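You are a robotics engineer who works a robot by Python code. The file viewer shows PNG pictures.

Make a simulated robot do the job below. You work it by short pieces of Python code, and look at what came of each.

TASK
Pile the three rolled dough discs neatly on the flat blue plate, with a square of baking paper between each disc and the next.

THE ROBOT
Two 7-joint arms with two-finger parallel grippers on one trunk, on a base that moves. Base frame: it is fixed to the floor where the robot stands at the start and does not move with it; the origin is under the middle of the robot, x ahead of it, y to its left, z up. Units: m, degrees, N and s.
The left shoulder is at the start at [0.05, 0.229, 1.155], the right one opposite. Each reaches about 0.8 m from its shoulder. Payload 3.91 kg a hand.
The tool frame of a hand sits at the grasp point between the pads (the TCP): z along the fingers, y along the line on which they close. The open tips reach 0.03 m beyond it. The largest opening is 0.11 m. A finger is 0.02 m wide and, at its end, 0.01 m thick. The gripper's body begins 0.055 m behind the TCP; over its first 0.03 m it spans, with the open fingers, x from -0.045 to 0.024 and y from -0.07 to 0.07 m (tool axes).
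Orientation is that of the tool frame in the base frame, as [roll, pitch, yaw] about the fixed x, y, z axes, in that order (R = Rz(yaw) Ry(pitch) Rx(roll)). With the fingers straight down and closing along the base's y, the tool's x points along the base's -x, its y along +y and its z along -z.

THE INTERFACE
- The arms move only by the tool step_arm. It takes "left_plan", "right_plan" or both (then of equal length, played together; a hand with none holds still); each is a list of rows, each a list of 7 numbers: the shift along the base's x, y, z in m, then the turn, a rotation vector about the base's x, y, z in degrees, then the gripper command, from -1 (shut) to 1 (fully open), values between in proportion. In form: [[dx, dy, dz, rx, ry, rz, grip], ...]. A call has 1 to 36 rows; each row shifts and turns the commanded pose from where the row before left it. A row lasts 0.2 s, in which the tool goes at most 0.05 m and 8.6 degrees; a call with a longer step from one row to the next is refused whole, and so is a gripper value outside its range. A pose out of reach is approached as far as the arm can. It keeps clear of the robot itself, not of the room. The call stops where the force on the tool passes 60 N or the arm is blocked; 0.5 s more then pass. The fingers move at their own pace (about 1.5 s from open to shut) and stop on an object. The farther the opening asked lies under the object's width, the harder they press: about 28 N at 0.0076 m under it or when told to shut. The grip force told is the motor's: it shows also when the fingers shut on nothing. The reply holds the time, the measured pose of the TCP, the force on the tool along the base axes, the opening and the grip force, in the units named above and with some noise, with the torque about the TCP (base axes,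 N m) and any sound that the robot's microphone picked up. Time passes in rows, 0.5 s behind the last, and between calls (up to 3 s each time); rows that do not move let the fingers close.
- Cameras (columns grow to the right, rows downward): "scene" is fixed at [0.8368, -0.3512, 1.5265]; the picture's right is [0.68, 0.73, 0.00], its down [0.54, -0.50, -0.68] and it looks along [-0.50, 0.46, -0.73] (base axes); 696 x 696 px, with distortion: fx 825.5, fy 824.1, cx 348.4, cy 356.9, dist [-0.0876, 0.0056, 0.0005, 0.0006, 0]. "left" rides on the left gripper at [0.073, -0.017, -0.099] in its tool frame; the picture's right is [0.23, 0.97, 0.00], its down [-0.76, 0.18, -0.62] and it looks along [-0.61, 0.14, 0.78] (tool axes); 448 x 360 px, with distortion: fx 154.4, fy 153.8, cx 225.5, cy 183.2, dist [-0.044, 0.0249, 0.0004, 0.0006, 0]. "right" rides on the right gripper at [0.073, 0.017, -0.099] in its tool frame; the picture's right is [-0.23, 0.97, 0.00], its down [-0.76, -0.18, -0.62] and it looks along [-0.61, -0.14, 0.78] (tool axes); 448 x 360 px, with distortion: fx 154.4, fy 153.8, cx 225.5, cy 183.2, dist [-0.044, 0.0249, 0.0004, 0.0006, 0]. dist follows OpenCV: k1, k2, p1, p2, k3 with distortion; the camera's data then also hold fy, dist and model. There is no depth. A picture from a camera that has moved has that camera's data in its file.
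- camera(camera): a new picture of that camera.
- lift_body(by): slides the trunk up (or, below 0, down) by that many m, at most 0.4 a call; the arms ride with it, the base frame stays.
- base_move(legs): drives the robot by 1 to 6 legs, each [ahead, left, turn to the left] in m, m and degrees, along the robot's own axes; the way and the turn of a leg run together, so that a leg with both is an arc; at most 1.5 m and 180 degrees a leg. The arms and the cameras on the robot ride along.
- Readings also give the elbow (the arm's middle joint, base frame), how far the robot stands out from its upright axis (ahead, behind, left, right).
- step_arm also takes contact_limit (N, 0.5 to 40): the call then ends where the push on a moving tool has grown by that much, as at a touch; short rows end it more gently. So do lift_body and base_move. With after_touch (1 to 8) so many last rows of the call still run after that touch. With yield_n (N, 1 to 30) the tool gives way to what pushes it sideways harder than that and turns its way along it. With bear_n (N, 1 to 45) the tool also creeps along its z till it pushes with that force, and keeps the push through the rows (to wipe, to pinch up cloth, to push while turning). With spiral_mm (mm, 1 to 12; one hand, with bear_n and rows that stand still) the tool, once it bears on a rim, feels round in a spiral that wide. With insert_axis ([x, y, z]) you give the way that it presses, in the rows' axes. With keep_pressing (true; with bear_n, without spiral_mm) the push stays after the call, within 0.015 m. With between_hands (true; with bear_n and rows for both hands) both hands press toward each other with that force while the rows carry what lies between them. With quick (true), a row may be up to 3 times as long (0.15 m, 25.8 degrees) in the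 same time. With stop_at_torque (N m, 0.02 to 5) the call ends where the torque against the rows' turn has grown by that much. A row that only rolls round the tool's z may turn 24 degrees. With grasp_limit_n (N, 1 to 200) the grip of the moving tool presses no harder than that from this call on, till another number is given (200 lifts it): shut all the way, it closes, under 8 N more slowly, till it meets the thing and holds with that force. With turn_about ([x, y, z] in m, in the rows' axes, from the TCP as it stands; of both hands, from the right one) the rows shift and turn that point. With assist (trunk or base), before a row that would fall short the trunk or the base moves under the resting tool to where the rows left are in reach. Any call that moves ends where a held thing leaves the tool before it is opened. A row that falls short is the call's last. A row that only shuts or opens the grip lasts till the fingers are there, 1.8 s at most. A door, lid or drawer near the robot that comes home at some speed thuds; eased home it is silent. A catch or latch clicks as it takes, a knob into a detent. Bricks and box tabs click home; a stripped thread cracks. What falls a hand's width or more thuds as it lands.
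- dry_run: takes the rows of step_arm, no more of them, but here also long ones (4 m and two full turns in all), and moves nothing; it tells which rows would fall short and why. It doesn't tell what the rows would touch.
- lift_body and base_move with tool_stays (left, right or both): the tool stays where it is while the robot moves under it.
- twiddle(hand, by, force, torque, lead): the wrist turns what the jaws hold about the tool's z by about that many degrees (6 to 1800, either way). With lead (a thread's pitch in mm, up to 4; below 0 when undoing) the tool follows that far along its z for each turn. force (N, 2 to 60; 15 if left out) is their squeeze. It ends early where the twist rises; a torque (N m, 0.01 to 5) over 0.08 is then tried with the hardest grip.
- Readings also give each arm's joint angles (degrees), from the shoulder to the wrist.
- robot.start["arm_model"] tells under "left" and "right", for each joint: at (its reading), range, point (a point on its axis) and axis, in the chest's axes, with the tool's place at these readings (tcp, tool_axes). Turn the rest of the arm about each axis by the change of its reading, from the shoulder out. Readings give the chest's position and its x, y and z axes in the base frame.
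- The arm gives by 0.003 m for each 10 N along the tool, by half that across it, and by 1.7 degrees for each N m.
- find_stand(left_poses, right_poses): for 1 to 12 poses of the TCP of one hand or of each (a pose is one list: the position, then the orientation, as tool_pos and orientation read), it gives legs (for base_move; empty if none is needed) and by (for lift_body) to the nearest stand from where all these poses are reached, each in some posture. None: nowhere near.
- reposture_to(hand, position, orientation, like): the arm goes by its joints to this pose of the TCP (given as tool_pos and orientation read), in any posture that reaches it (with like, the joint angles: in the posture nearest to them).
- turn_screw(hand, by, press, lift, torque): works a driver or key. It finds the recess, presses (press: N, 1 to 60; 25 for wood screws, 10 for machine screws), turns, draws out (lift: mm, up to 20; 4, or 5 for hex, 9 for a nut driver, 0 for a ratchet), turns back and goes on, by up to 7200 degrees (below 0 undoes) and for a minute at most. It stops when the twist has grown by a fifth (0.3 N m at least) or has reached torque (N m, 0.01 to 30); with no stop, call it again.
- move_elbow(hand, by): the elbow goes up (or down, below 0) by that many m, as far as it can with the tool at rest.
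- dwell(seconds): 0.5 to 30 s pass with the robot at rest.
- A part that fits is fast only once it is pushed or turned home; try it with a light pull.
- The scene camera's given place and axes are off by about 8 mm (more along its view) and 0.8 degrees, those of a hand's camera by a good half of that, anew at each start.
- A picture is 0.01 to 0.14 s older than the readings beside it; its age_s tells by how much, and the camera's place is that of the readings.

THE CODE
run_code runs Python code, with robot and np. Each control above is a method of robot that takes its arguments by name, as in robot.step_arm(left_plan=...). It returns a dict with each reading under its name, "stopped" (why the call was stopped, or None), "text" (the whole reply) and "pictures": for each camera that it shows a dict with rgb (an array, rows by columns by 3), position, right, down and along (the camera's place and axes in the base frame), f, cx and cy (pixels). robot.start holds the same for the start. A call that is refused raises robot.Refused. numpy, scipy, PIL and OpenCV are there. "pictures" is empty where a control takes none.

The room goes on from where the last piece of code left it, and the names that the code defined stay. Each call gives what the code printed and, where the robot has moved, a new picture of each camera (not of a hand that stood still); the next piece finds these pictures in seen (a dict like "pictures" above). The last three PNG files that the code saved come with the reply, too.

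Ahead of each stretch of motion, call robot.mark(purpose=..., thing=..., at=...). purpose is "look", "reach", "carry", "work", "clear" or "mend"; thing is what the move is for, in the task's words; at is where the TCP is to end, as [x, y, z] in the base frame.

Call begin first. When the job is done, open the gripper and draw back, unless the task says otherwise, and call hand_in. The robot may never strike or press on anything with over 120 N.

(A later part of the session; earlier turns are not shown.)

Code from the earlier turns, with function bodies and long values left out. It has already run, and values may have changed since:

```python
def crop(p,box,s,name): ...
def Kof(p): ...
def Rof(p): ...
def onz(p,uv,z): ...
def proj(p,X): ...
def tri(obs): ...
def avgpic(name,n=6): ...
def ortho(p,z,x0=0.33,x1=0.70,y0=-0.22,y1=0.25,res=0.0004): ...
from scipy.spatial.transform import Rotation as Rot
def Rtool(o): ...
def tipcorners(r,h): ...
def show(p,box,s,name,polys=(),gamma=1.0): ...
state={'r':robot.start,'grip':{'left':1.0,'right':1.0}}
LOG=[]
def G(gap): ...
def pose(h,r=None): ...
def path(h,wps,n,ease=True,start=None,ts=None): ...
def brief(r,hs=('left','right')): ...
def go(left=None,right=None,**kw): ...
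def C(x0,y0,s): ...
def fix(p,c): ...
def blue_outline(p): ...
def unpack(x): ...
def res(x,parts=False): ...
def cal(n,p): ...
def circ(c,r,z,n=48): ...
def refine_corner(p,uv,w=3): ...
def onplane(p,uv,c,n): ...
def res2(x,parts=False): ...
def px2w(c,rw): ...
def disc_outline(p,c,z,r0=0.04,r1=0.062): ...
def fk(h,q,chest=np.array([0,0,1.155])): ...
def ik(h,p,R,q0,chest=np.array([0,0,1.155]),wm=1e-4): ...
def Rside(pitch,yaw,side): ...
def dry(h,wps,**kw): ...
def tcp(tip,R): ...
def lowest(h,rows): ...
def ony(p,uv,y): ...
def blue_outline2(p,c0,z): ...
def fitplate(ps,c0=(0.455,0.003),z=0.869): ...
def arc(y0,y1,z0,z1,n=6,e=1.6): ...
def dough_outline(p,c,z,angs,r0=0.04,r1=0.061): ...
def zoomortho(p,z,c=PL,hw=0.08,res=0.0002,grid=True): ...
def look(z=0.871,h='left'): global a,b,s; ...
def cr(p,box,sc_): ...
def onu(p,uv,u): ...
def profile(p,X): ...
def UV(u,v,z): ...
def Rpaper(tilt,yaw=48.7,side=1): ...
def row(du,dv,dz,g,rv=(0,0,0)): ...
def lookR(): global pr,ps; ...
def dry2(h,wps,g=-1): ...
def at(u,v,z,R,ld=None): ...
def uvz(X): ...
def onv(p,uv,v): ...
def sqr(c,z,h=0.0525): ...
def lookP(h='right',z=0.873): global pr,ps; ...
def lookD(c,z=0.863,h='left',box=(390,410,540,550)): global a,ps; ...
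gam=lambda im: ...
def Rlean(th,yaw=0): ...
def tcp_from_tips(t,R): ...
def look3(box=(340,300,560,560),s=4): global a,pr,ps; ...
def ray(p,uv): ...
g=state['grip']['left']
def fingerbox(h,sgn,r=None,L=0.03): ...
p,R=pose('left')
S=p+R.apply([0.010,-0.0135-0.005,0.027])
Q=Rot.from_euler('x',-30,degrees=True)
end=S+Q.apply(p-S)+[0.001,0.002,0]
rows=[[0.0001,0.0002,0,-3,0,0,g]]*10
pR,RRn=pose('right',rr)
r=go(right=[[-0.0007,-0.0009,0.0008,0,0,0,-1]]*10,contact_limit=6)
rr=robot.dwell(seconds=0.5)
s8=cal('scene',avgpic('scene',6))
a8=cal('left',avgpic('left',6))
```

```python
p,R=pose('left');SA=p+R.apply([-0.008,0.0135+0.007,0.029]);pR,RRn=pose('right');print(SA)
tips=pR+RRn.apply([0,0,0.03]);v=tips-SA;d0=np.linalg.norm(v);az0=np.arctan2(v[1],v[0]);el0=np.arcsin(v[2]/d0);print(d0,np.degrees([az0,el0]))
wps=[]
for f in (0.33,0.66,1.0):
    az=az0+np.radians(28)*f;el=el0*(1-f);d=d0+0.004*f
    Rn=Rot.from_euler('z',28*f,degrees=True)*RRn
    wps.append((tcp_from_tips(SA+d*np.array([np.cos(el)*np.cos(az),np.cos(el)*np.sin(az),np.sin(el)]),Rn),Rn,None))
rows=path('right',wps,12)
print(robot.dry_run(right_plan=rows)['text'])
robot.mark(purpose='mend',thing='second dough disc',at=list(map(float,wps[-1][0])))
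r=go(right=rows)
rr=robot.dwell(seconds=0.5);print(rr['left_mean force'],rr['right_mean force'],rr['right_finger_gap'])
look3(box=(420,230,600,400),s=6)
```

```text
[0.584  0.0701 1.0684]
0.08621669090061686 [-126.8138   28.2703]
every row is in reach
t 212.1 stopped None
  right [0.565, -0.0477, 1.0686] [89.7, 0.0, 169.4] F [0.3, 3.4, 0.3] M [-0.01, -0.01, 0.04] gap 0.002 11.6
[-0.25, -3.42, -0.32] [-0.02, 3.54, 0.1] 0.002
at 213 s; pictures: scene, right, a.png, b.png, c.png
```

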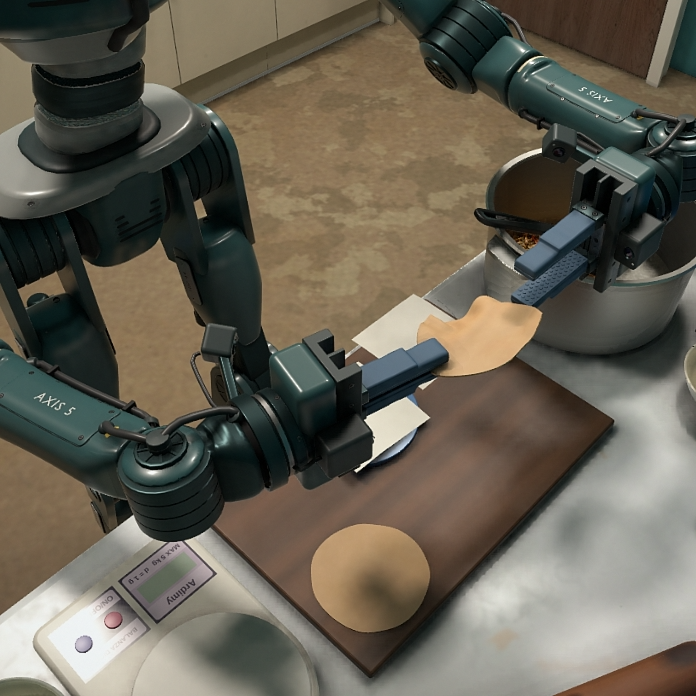

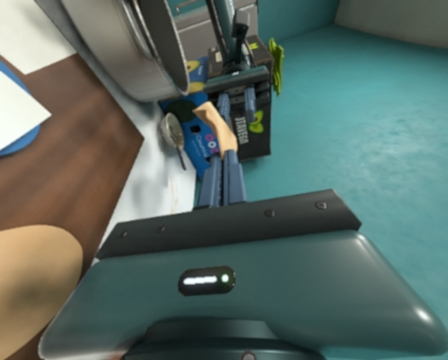

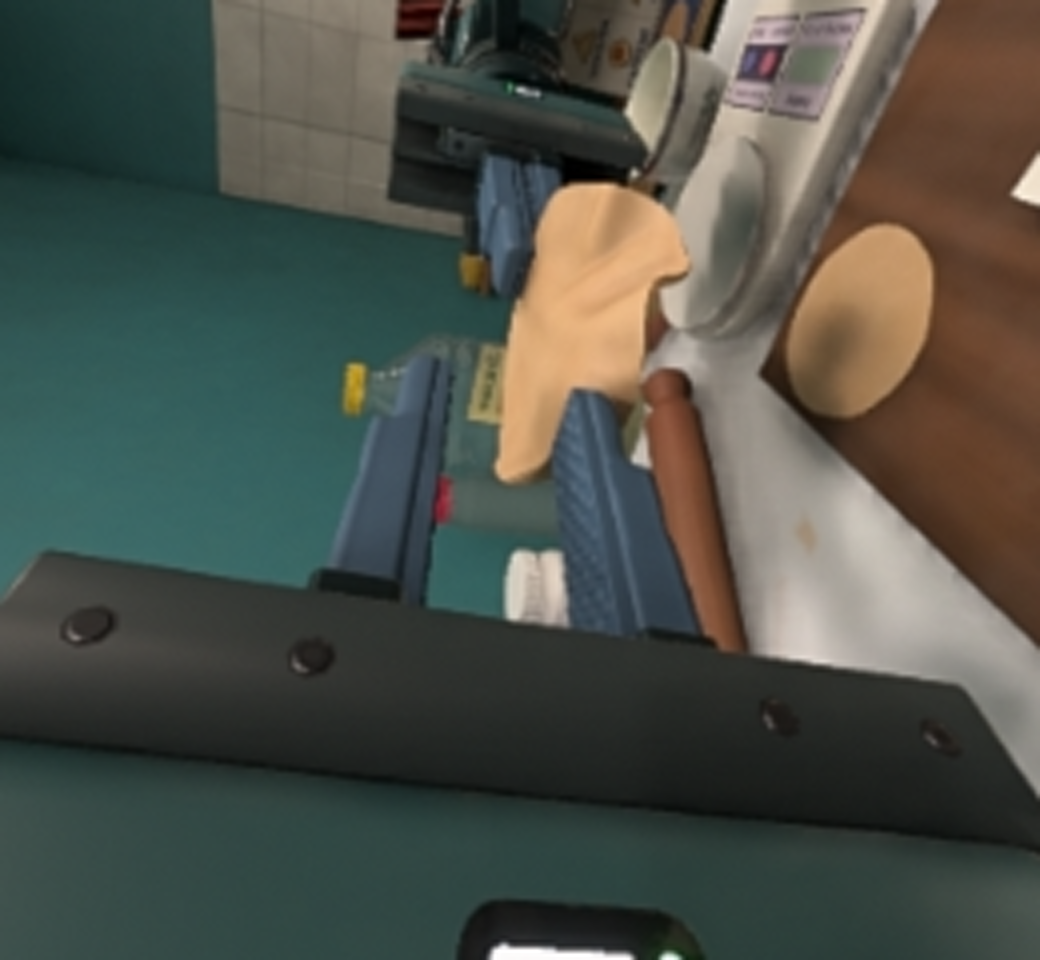

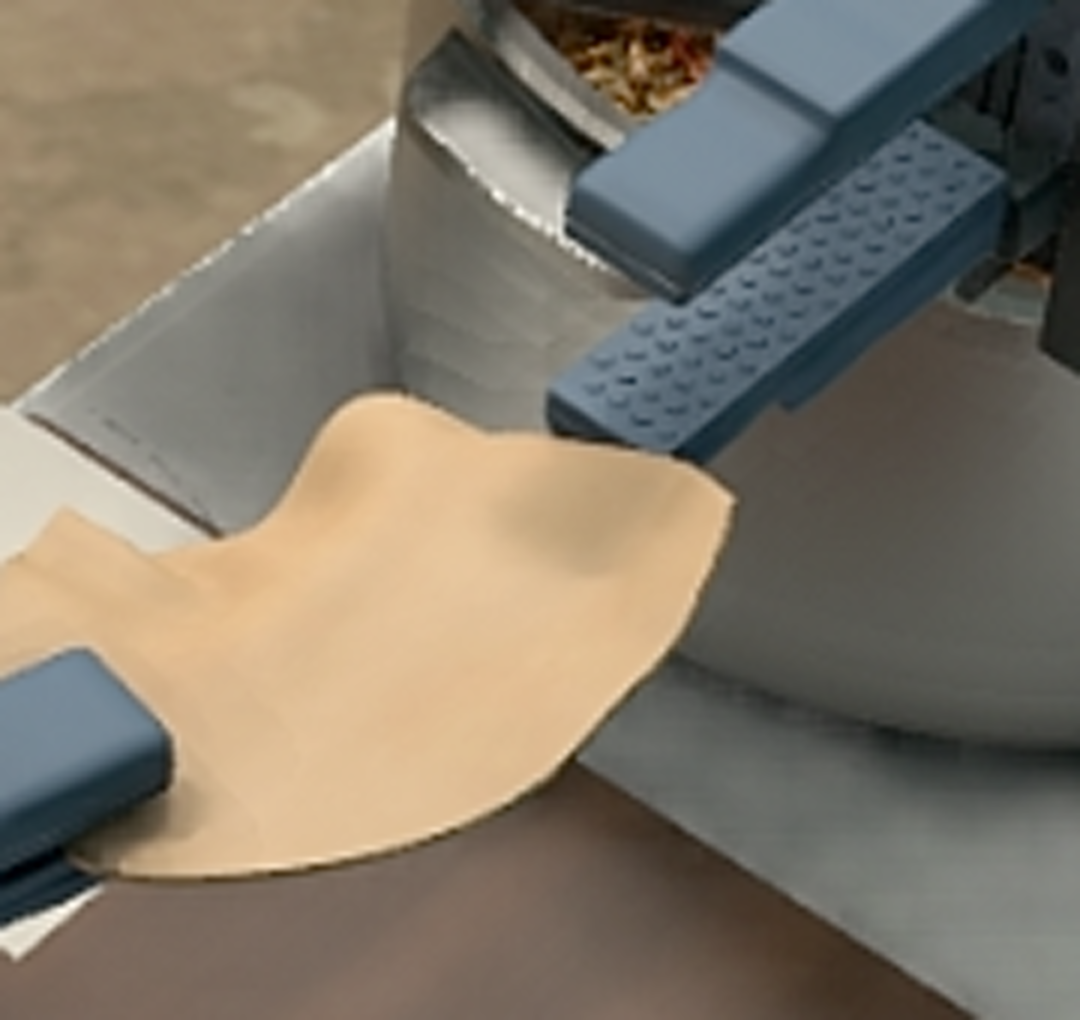

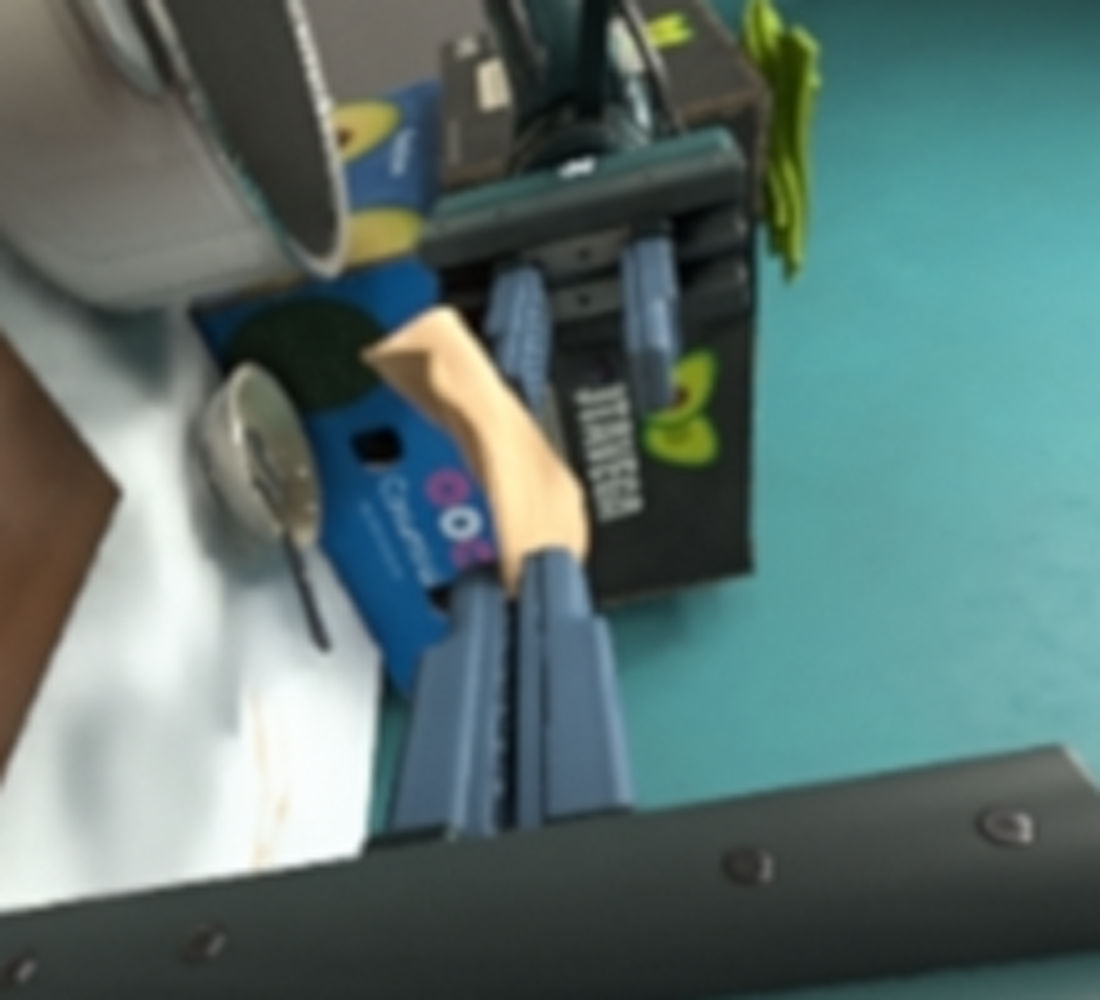

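```python
SA=p+R.apply([-0.010,0.0135+0.010,0.030]);pR,RRn=pose('right');print(SA)
tips=pR+RRn.apply([0,0,0.03]);v=tips-SA;d0=np.linalg.norm(v);az0=np.arctan2(v[1],v[0]);el0=np.arcsin(v[2]/d0);print(d0,np.degrees([az0,el0]))
wps=[]
for f in (0.33,0.66,1.0):
    az=az0+np.radians(22)*f;el=el0+(np.radians(-24)-el0)*f;d=d0+0.006*f
    Rn=Rside(-18*f,79.4+6*f,1)
    wps.append((tcp_from_tips(SA+d*np.array([np.cos(el)*np.cos(az),np.cos(el)*np.sin(az),np.sin(el)]),Rn),Rn,None))
rows=path('right',wps,12)
print(wps[-1][0],lowest('right',rows)[-1],robot.dry_run(right_plan=rows)['text'],r['right_joint angles'],r['right_elbow'])
```

```text
[0.586  0.0694 1.0653]
0.08903576474647544 [-100.011     2.1951]
[ 0.6017 -0.044   1.0174] 0.917 right hand would fall short: row 4, 5, 6, 7, 8, 9, 10, 11 (row 4: joint 7 at its end (1 is at the shoulder); short by 0.006 m and 2.0 degrees; the last pose is in reach with the trunk moved by -0.15 m; with assist the robot looks for a place from which the rows are in reach) [35.1, 15.3, -22.1, 70.0, -69.0, 64.9, -170.4] [0.2382, -0.3029, 1.0401]
at 213 s; pictures: scene
```

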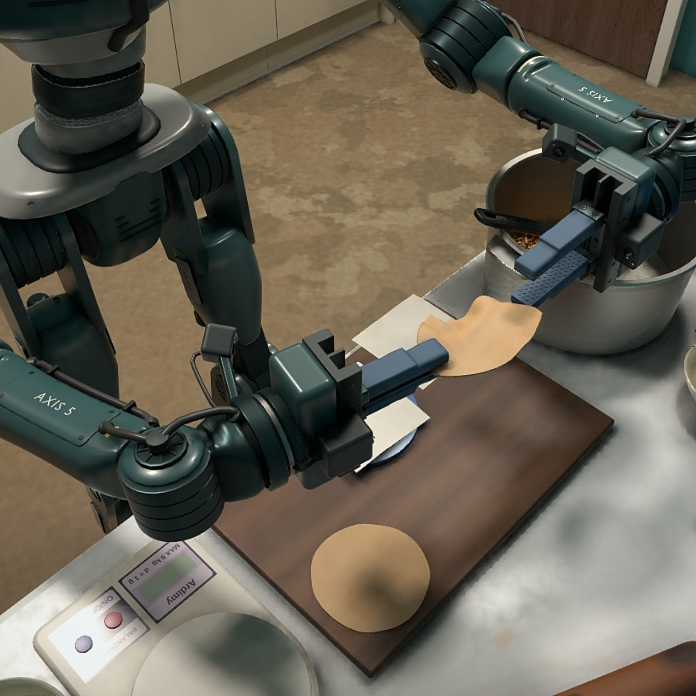

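```python
ldA=np.array([-0.010,0.0135+0.010,0.030])
for th,yw,dx,dz in [(84,0,-0.03,0.02),(90,0,-0.03,0.02),(90,-10,-0.03,0.02),(95,-10,-0.03,0.02),(84,-15,-0.03,0.02),(90,-20,-0.035,0.02)]:
    Rn=Rlean(th,yw);Sn=SA+[dx,0.006,dz]
    rows=path('left',[(Sn-Rn.apply(ldA),Rn,None)],8)
    print(th,yw,robot.dry_run(left_plan=rows)['text'][:150])
```

```text
84 0 every row is in reach
90 0 every row is in reach
90 -10 every row is in reach
95 -10 every row is in reach
84 -15 every row is in reach
90 -20 left hand would fall short: row 5, 6 (row 5: joint 7 at its end (1 is at the shoulder); short by 0.004 m and 3.0 degrees; another posture of the arm r
at 213 s; pictures: scene
```

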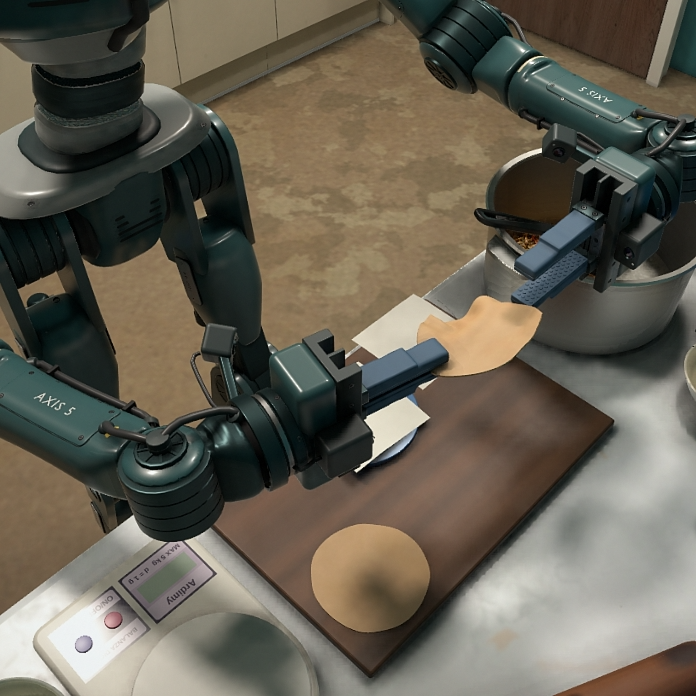

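```python
Rn=Rlean(90,-10);Sn=SA+[-0.026,0.007,0.021];end=Sn-Rn.apply(ldA)
robot.mark(purpose='mend',thing='second dough disc',at=list(map(float,end)))
rows=path('left',[(end,Rn,None)],10,ease=False)
r=go(left=rows,contact_limit=6);print(r['left_elbow'])
rr=robot.dwell(seconds=0.7);state['r']=rr;print(rr['left_mean force'],rr['right_mean force'],rr['right_finger_gap'],rr['left_ft_force'])
look3(box=(400,200,600,400),s=5)
```

```text
t 215.1 stopped None
  left [0.5555, 0.1059, 1.108] [-90.0, -0.1, 170.3] F [0.8, -7.9, -1.1] M [-0.03, -0.06, -0.01] gap 0.0277 1.0
[0.2845, 0.3029, 1.0882]
[1.4, -7.83, -1.87] [-1.4, 7.51, 1.83] 0.002 [1.6, -8.1, -1.6]
at 216 s; pictures: scene, left, a.png, b.png, c.png
```

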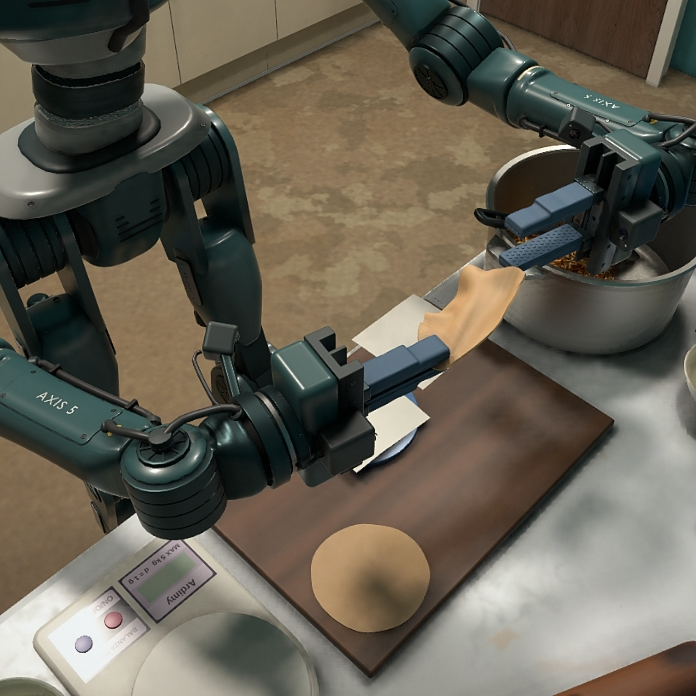

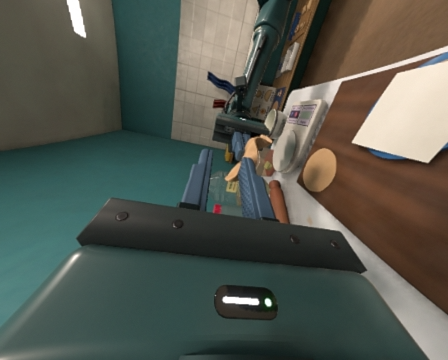

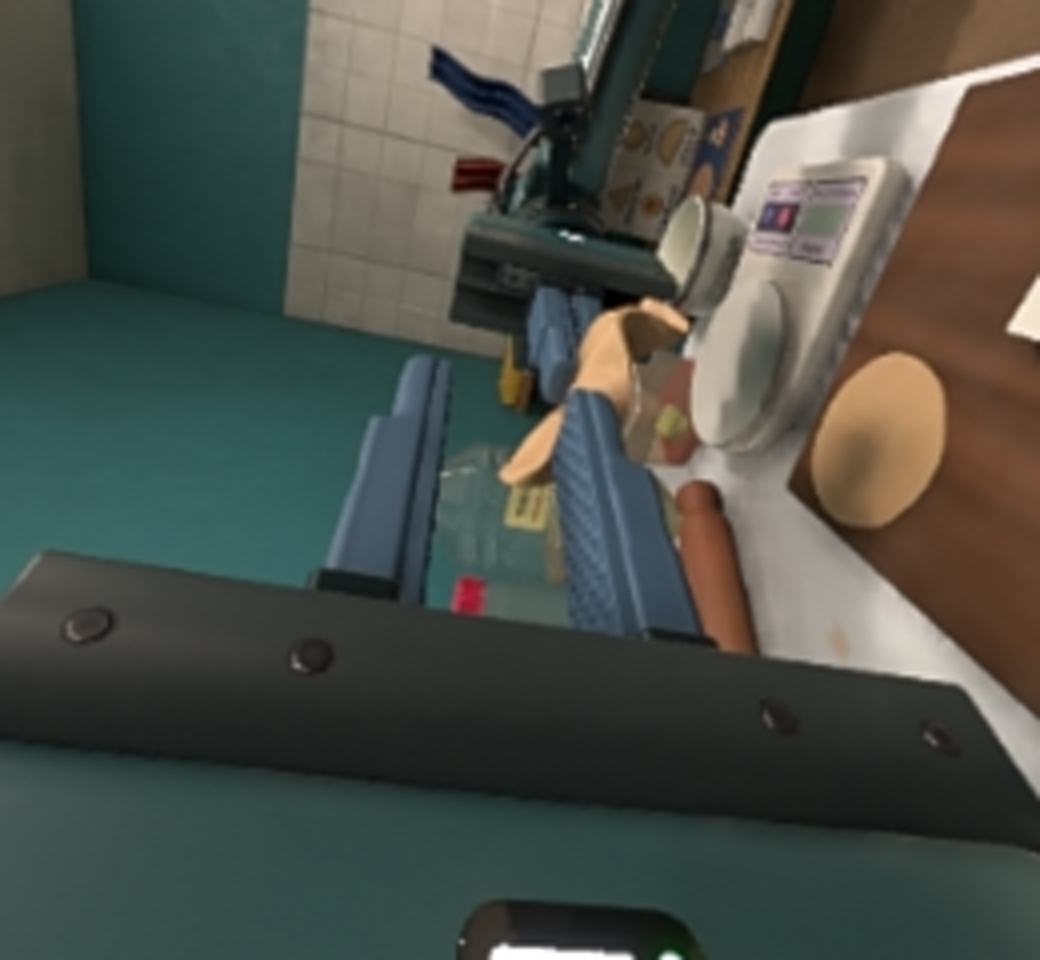

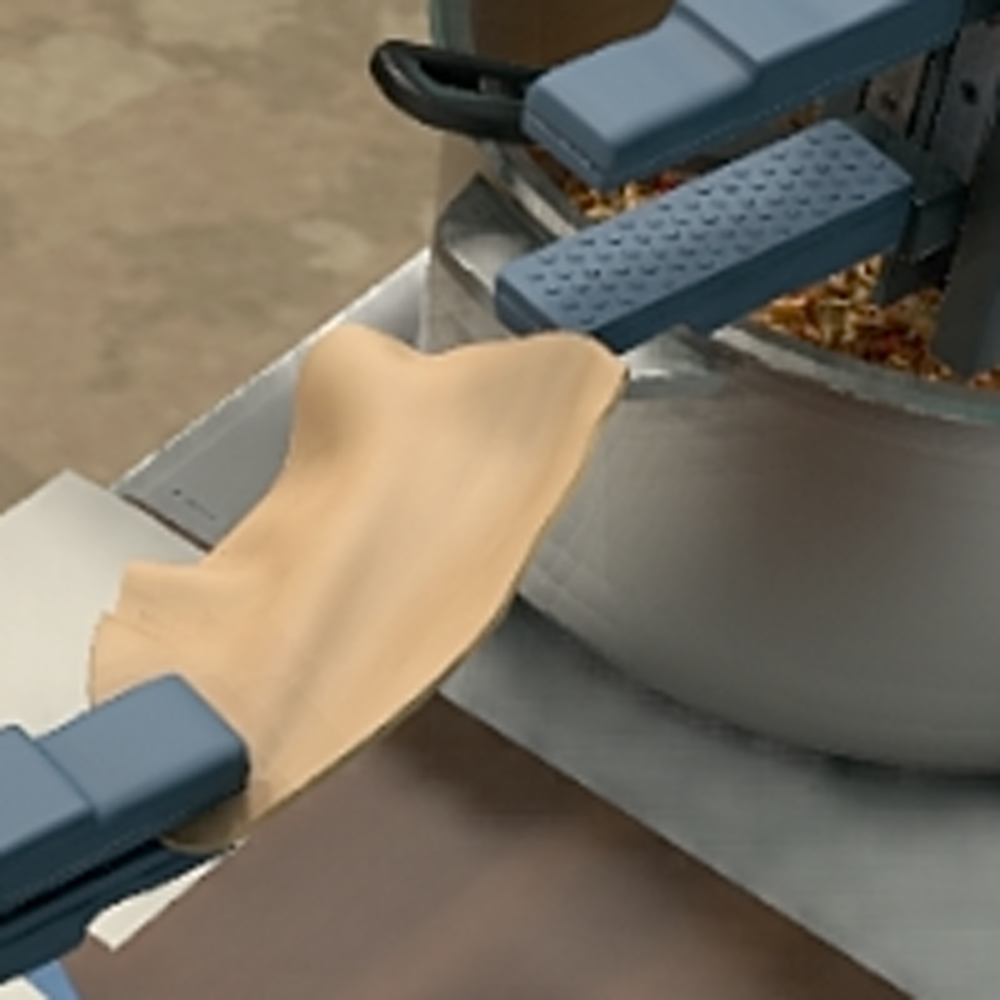

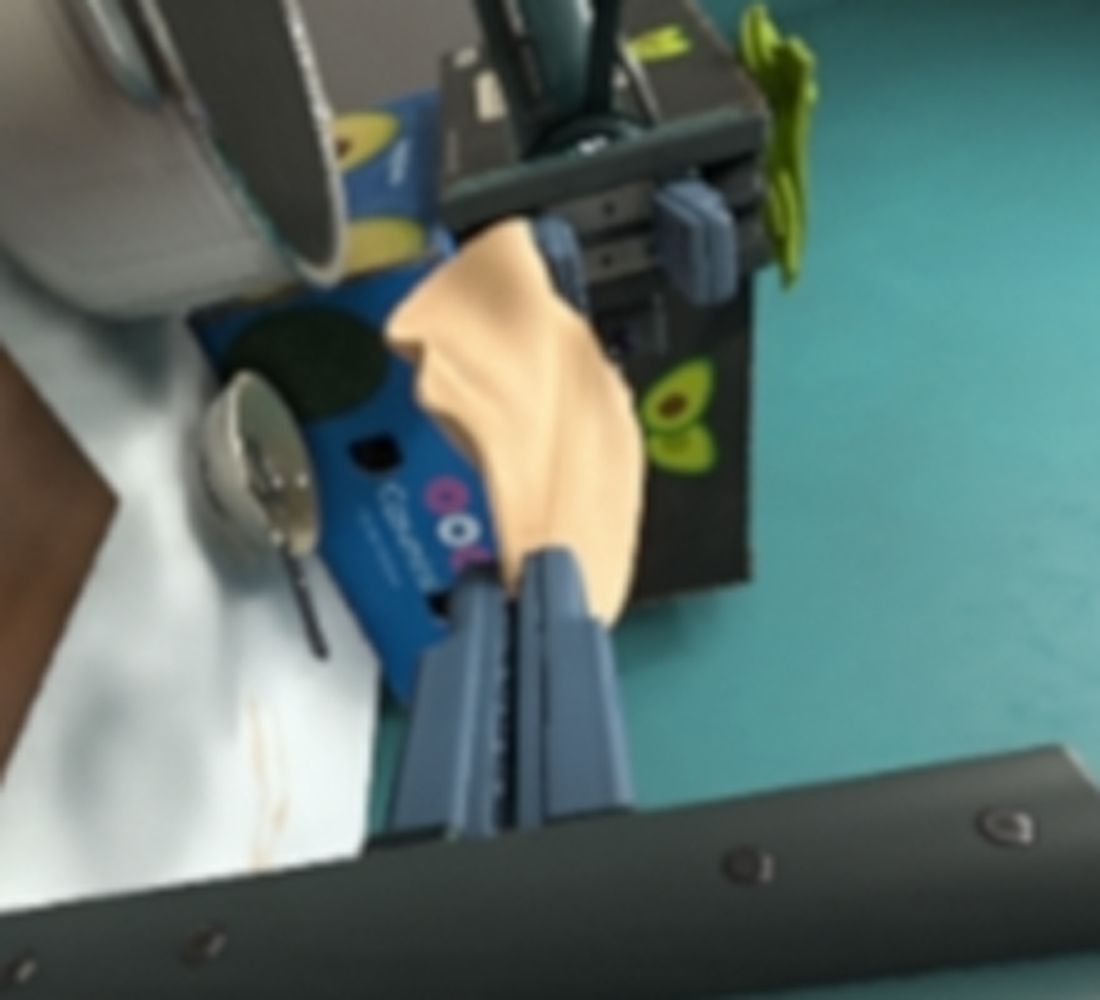

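```python
p,R=pose('left')
robot.mark(purpose='mend',thing='second dough disc',at=list(map(float,p+[-0.001,0.008,-0.003])))
for k in range(3):
    r=robot.step_arm(left_plan=[[-0.0001,0.0009,-0.0004,0,0,0,g]]*3+[[0,0,0,0,0,0,g]]*3);state['r']=r;LOG.append(r)
    print(r['left_tool_pos'],r['left_ft_force'],r.get('left_mean force'),r['right_ft_force'],r['stopped'])
    F=np.linalg.norm(r['left_ft_force'])
    if F<4 or F>12.8: break
look3(box=(380,200,600,460),s=4)
```

```text
[0.555, 0.1078, 1.1072] [1.2, -8.0, -2.1] [1.43, -8.29, -1.99] [-1.0, 8.2, 1.8] None
[0.5541, 0.111, 1.107] [1.7, -9.1, -1.8] [1.28, -9.13, -2.2] [-2.2, 8.7, 2.5] None
[0.5529, 0.1128, 1.1057] [1.4, -10.0, -1.7] [1.57, -9.4, -2.04] [-1.2, 9.8, 2.0] None
at 220 s; pictures: scene, left, a.png, b.png, c.png
```

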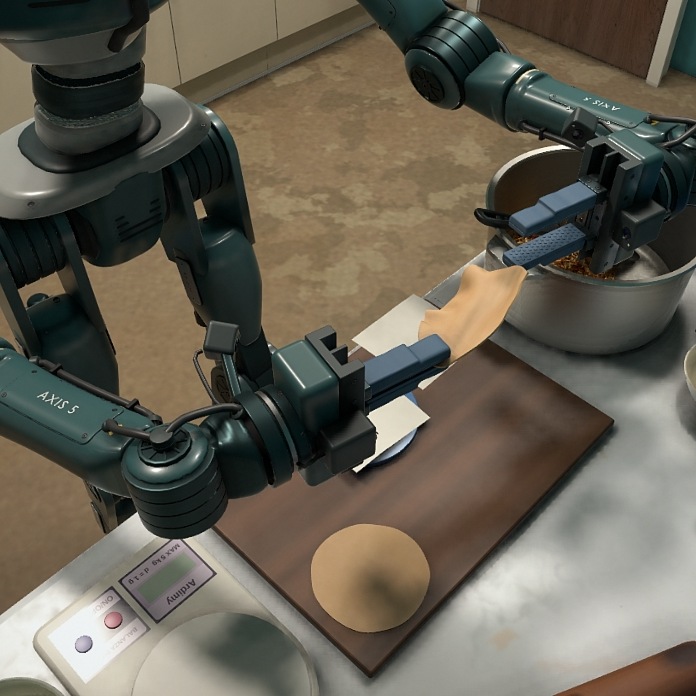

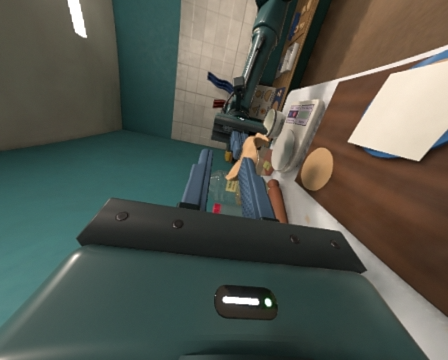

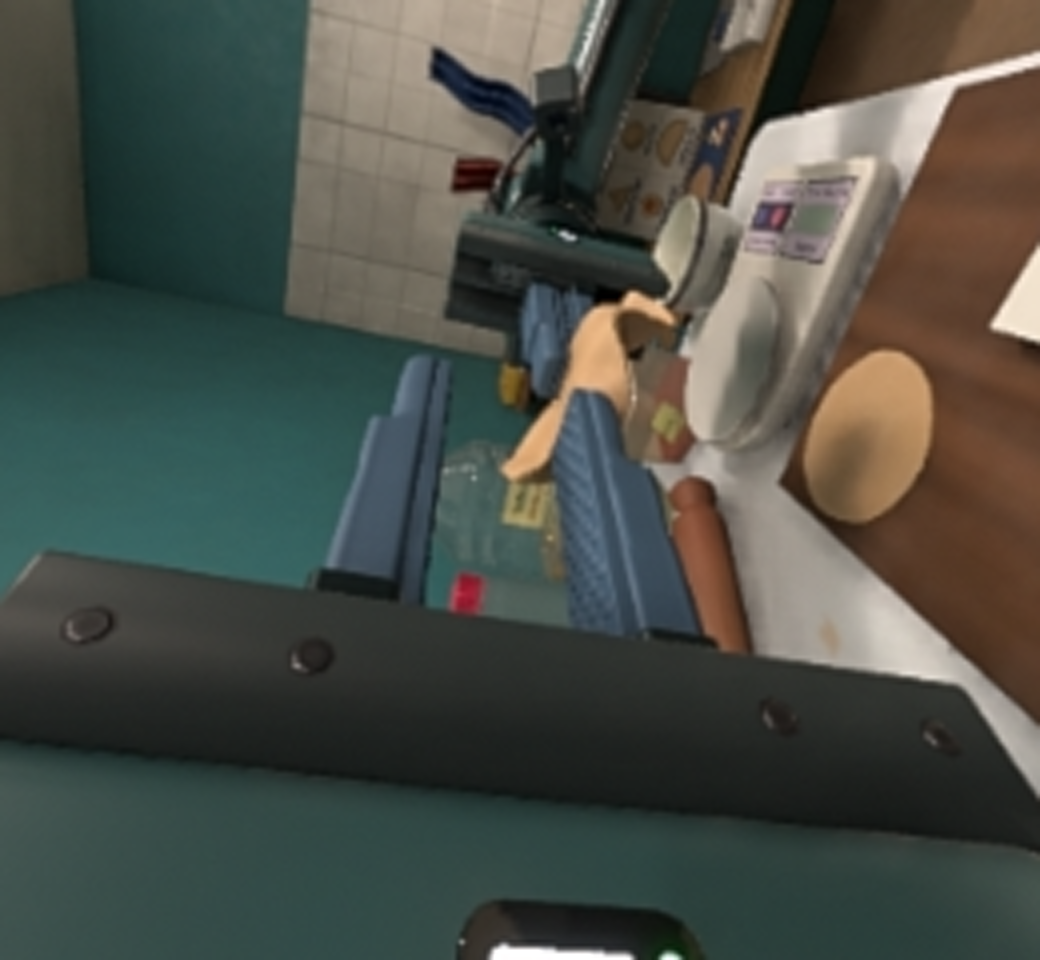

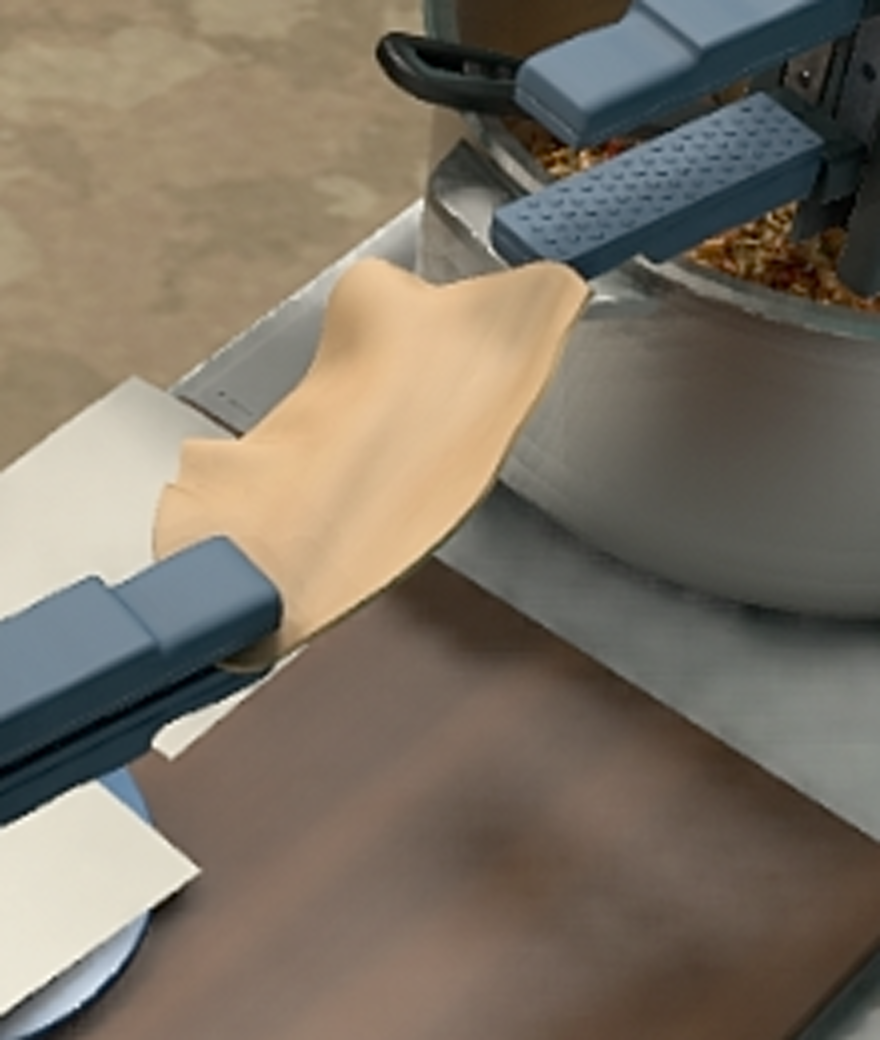

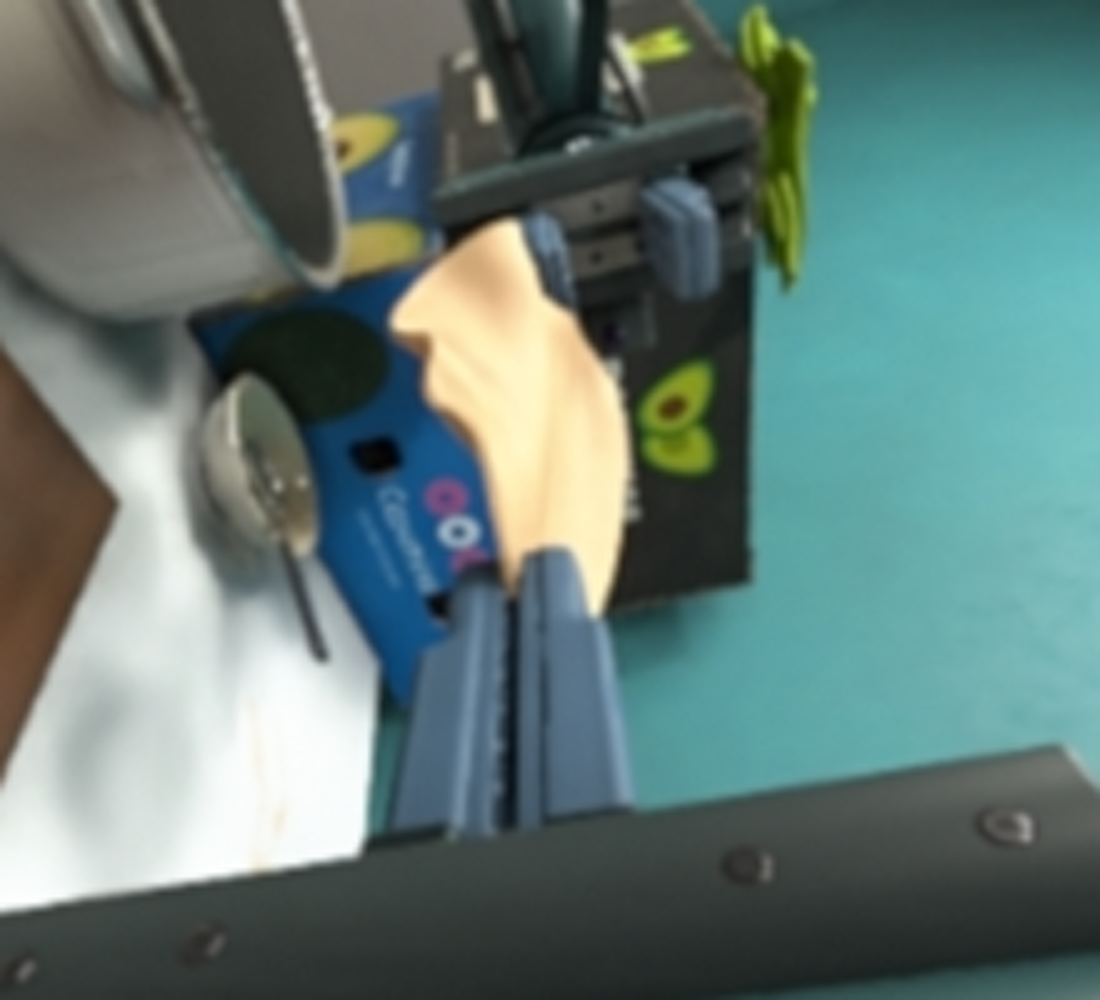

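```python
rr=robot.dwell(seconds=0.7);state['r']=rr;print(rr['left_mean force'],rr['right_mean force'],rr['right_finger_gap'],rr['right_finger_force'],rr['left_tool_pos'],rr['right_tool_pos'])
s8=cal('scene',avgpic('scene',6));r8=cal('right',avgpic('right',6))
show(s8,(400,310,490,390),12,'a.png',fingerbox('right',1)+fingerbox('right',-1),0.8)
show(s8,(480,235,560,305),14,'b.png',fingerbox('left',1)+fingerbox('left',-1),0.8)
show(r8,(190,130,260,190),14,'c.png',[],1.5)
```

```text
[1.33, -9.15, -2.43] [-1.22, 9.63, 1.99] 0.002 11.9 [0.5529, 0.1128, 1.1057] [0.5635, -0.0451, 1.0694]
at 220 s; pictures: scene, a.png, b.png, c.png
```

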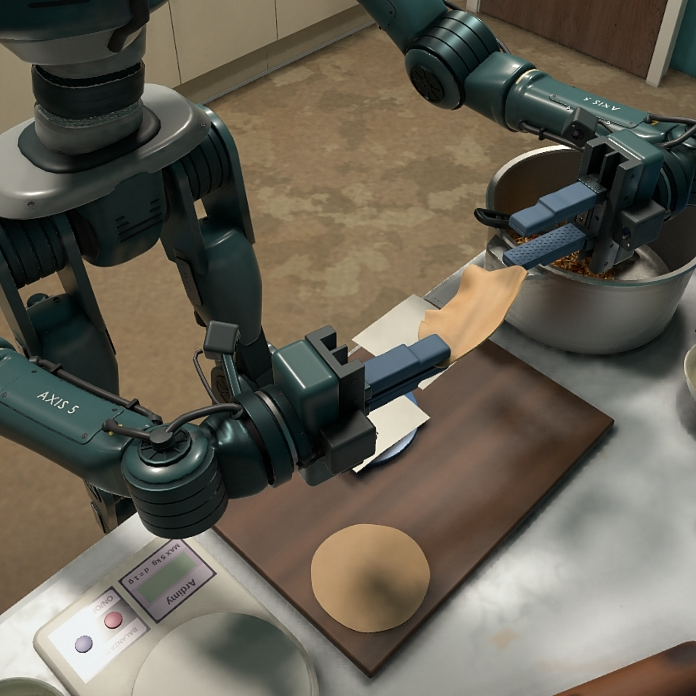

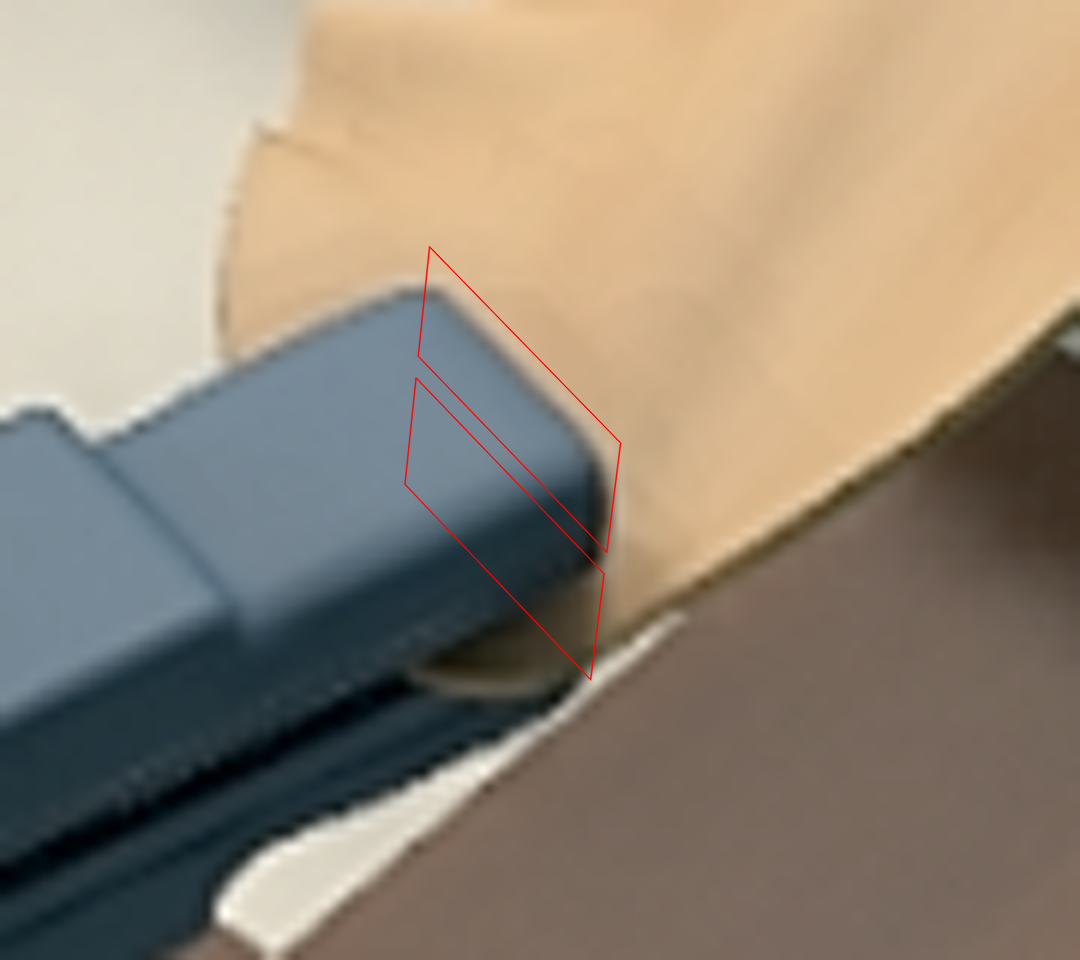

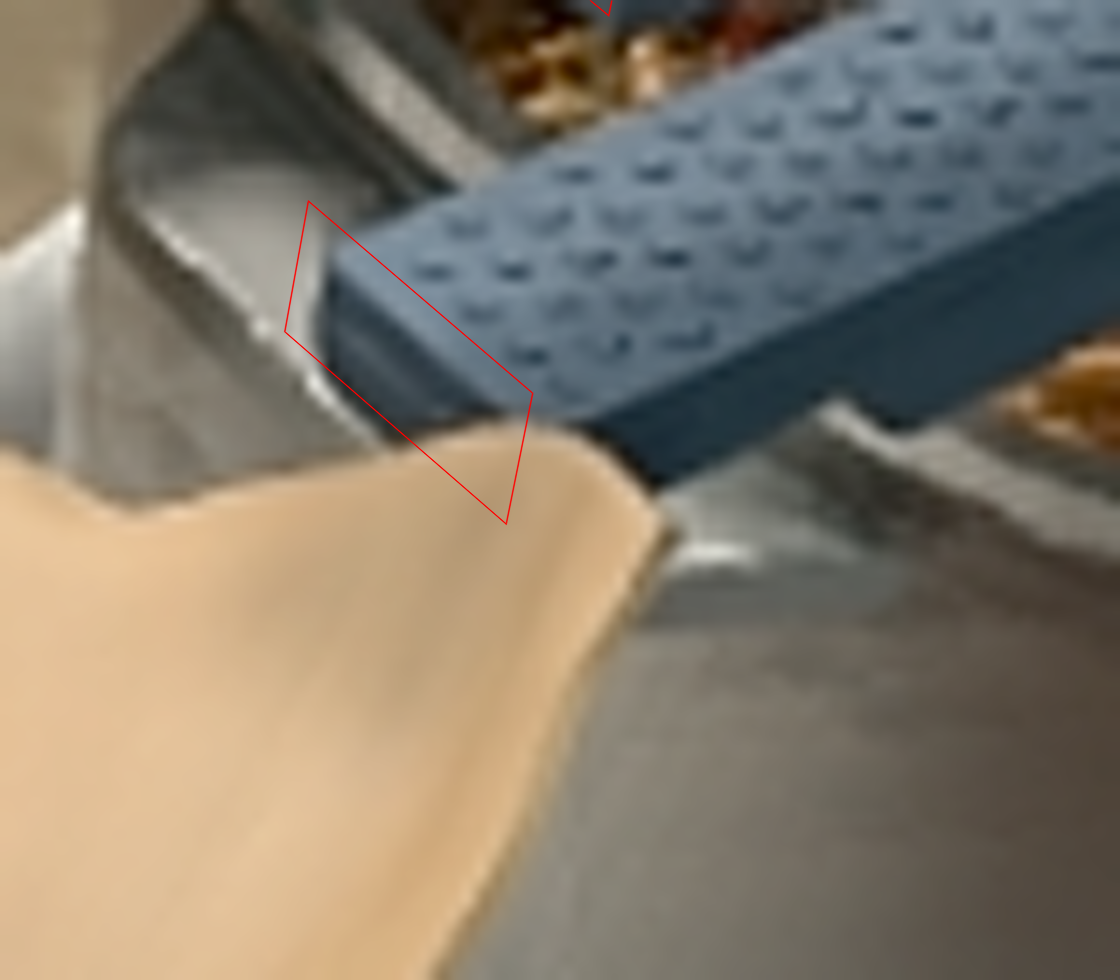

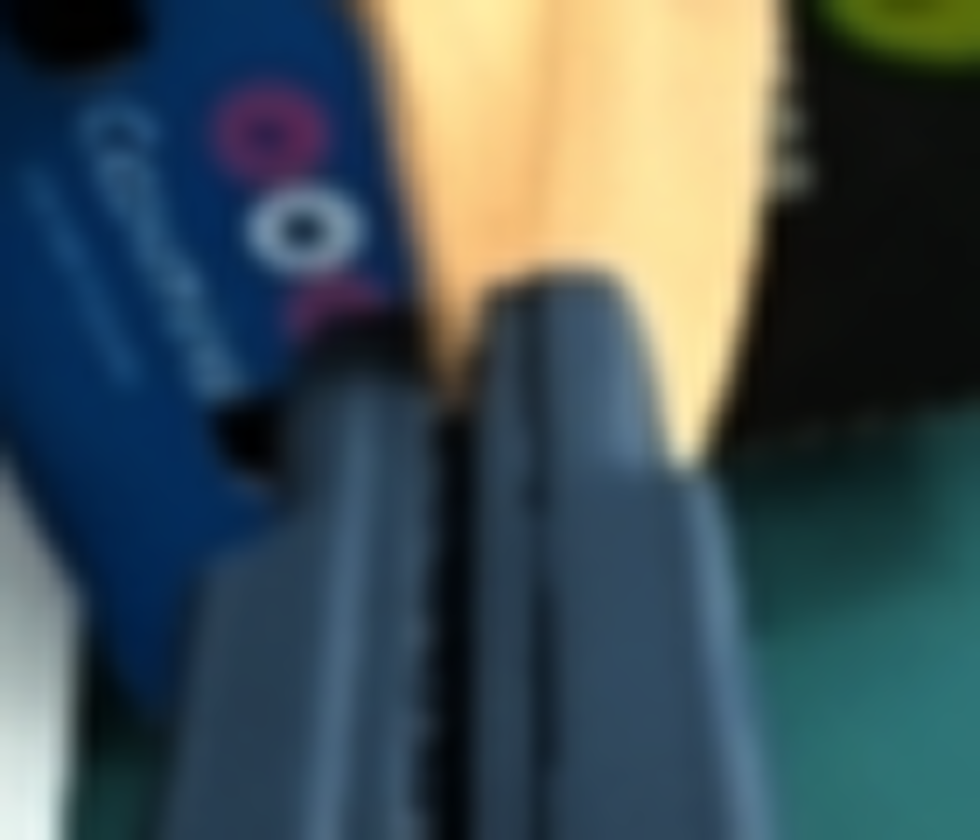

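```python
pR,RRn=pose('right')
robot.mark(purpose='mend',thing='second dough disc',at=list(map(float,pR+[-0.012,-0.012,0.008])))
for k in range(3):
    r=robot.step_arm(right_plan=[[-0.0013,-0.0013,0.0009,0,0,0,-1]]*3+[[0,0,0,0,0,0,-1]]*3,grasp_limit_n=17);state['r']=r;LOG.append(r)
    print(r['right_tool_pos'],r['right_ft_force'],r.get('right_mean force'),r['right_finger_gap'],r['right_finger_force'],r['stopped'])
    F=np.linalg.norm(r['right_ft_force'])
    if F<4 or F>13.5: break
look3(box=(380,200,600,460),s=4)
```

```text
[0.5601, -0.0479, 1.0734] [-0.8, 11.2, 1.7] [-1.49, 11.2, 2.18] 0.002 16.9 None
[0.5556, -0.0527, 1.0756] [-1.7, 12.5, 1.8] [-0.62, 12.67, 1.5] 0.002 17.0 None
[0.5544, -0.0615, 1.0761] [0.2, 0.3, 0.2] [-0.14, -0.28, -0.07] 0.002 17.3 None
at 225 s; pictures: scene, right, left, a.png, b.png, c.png
```

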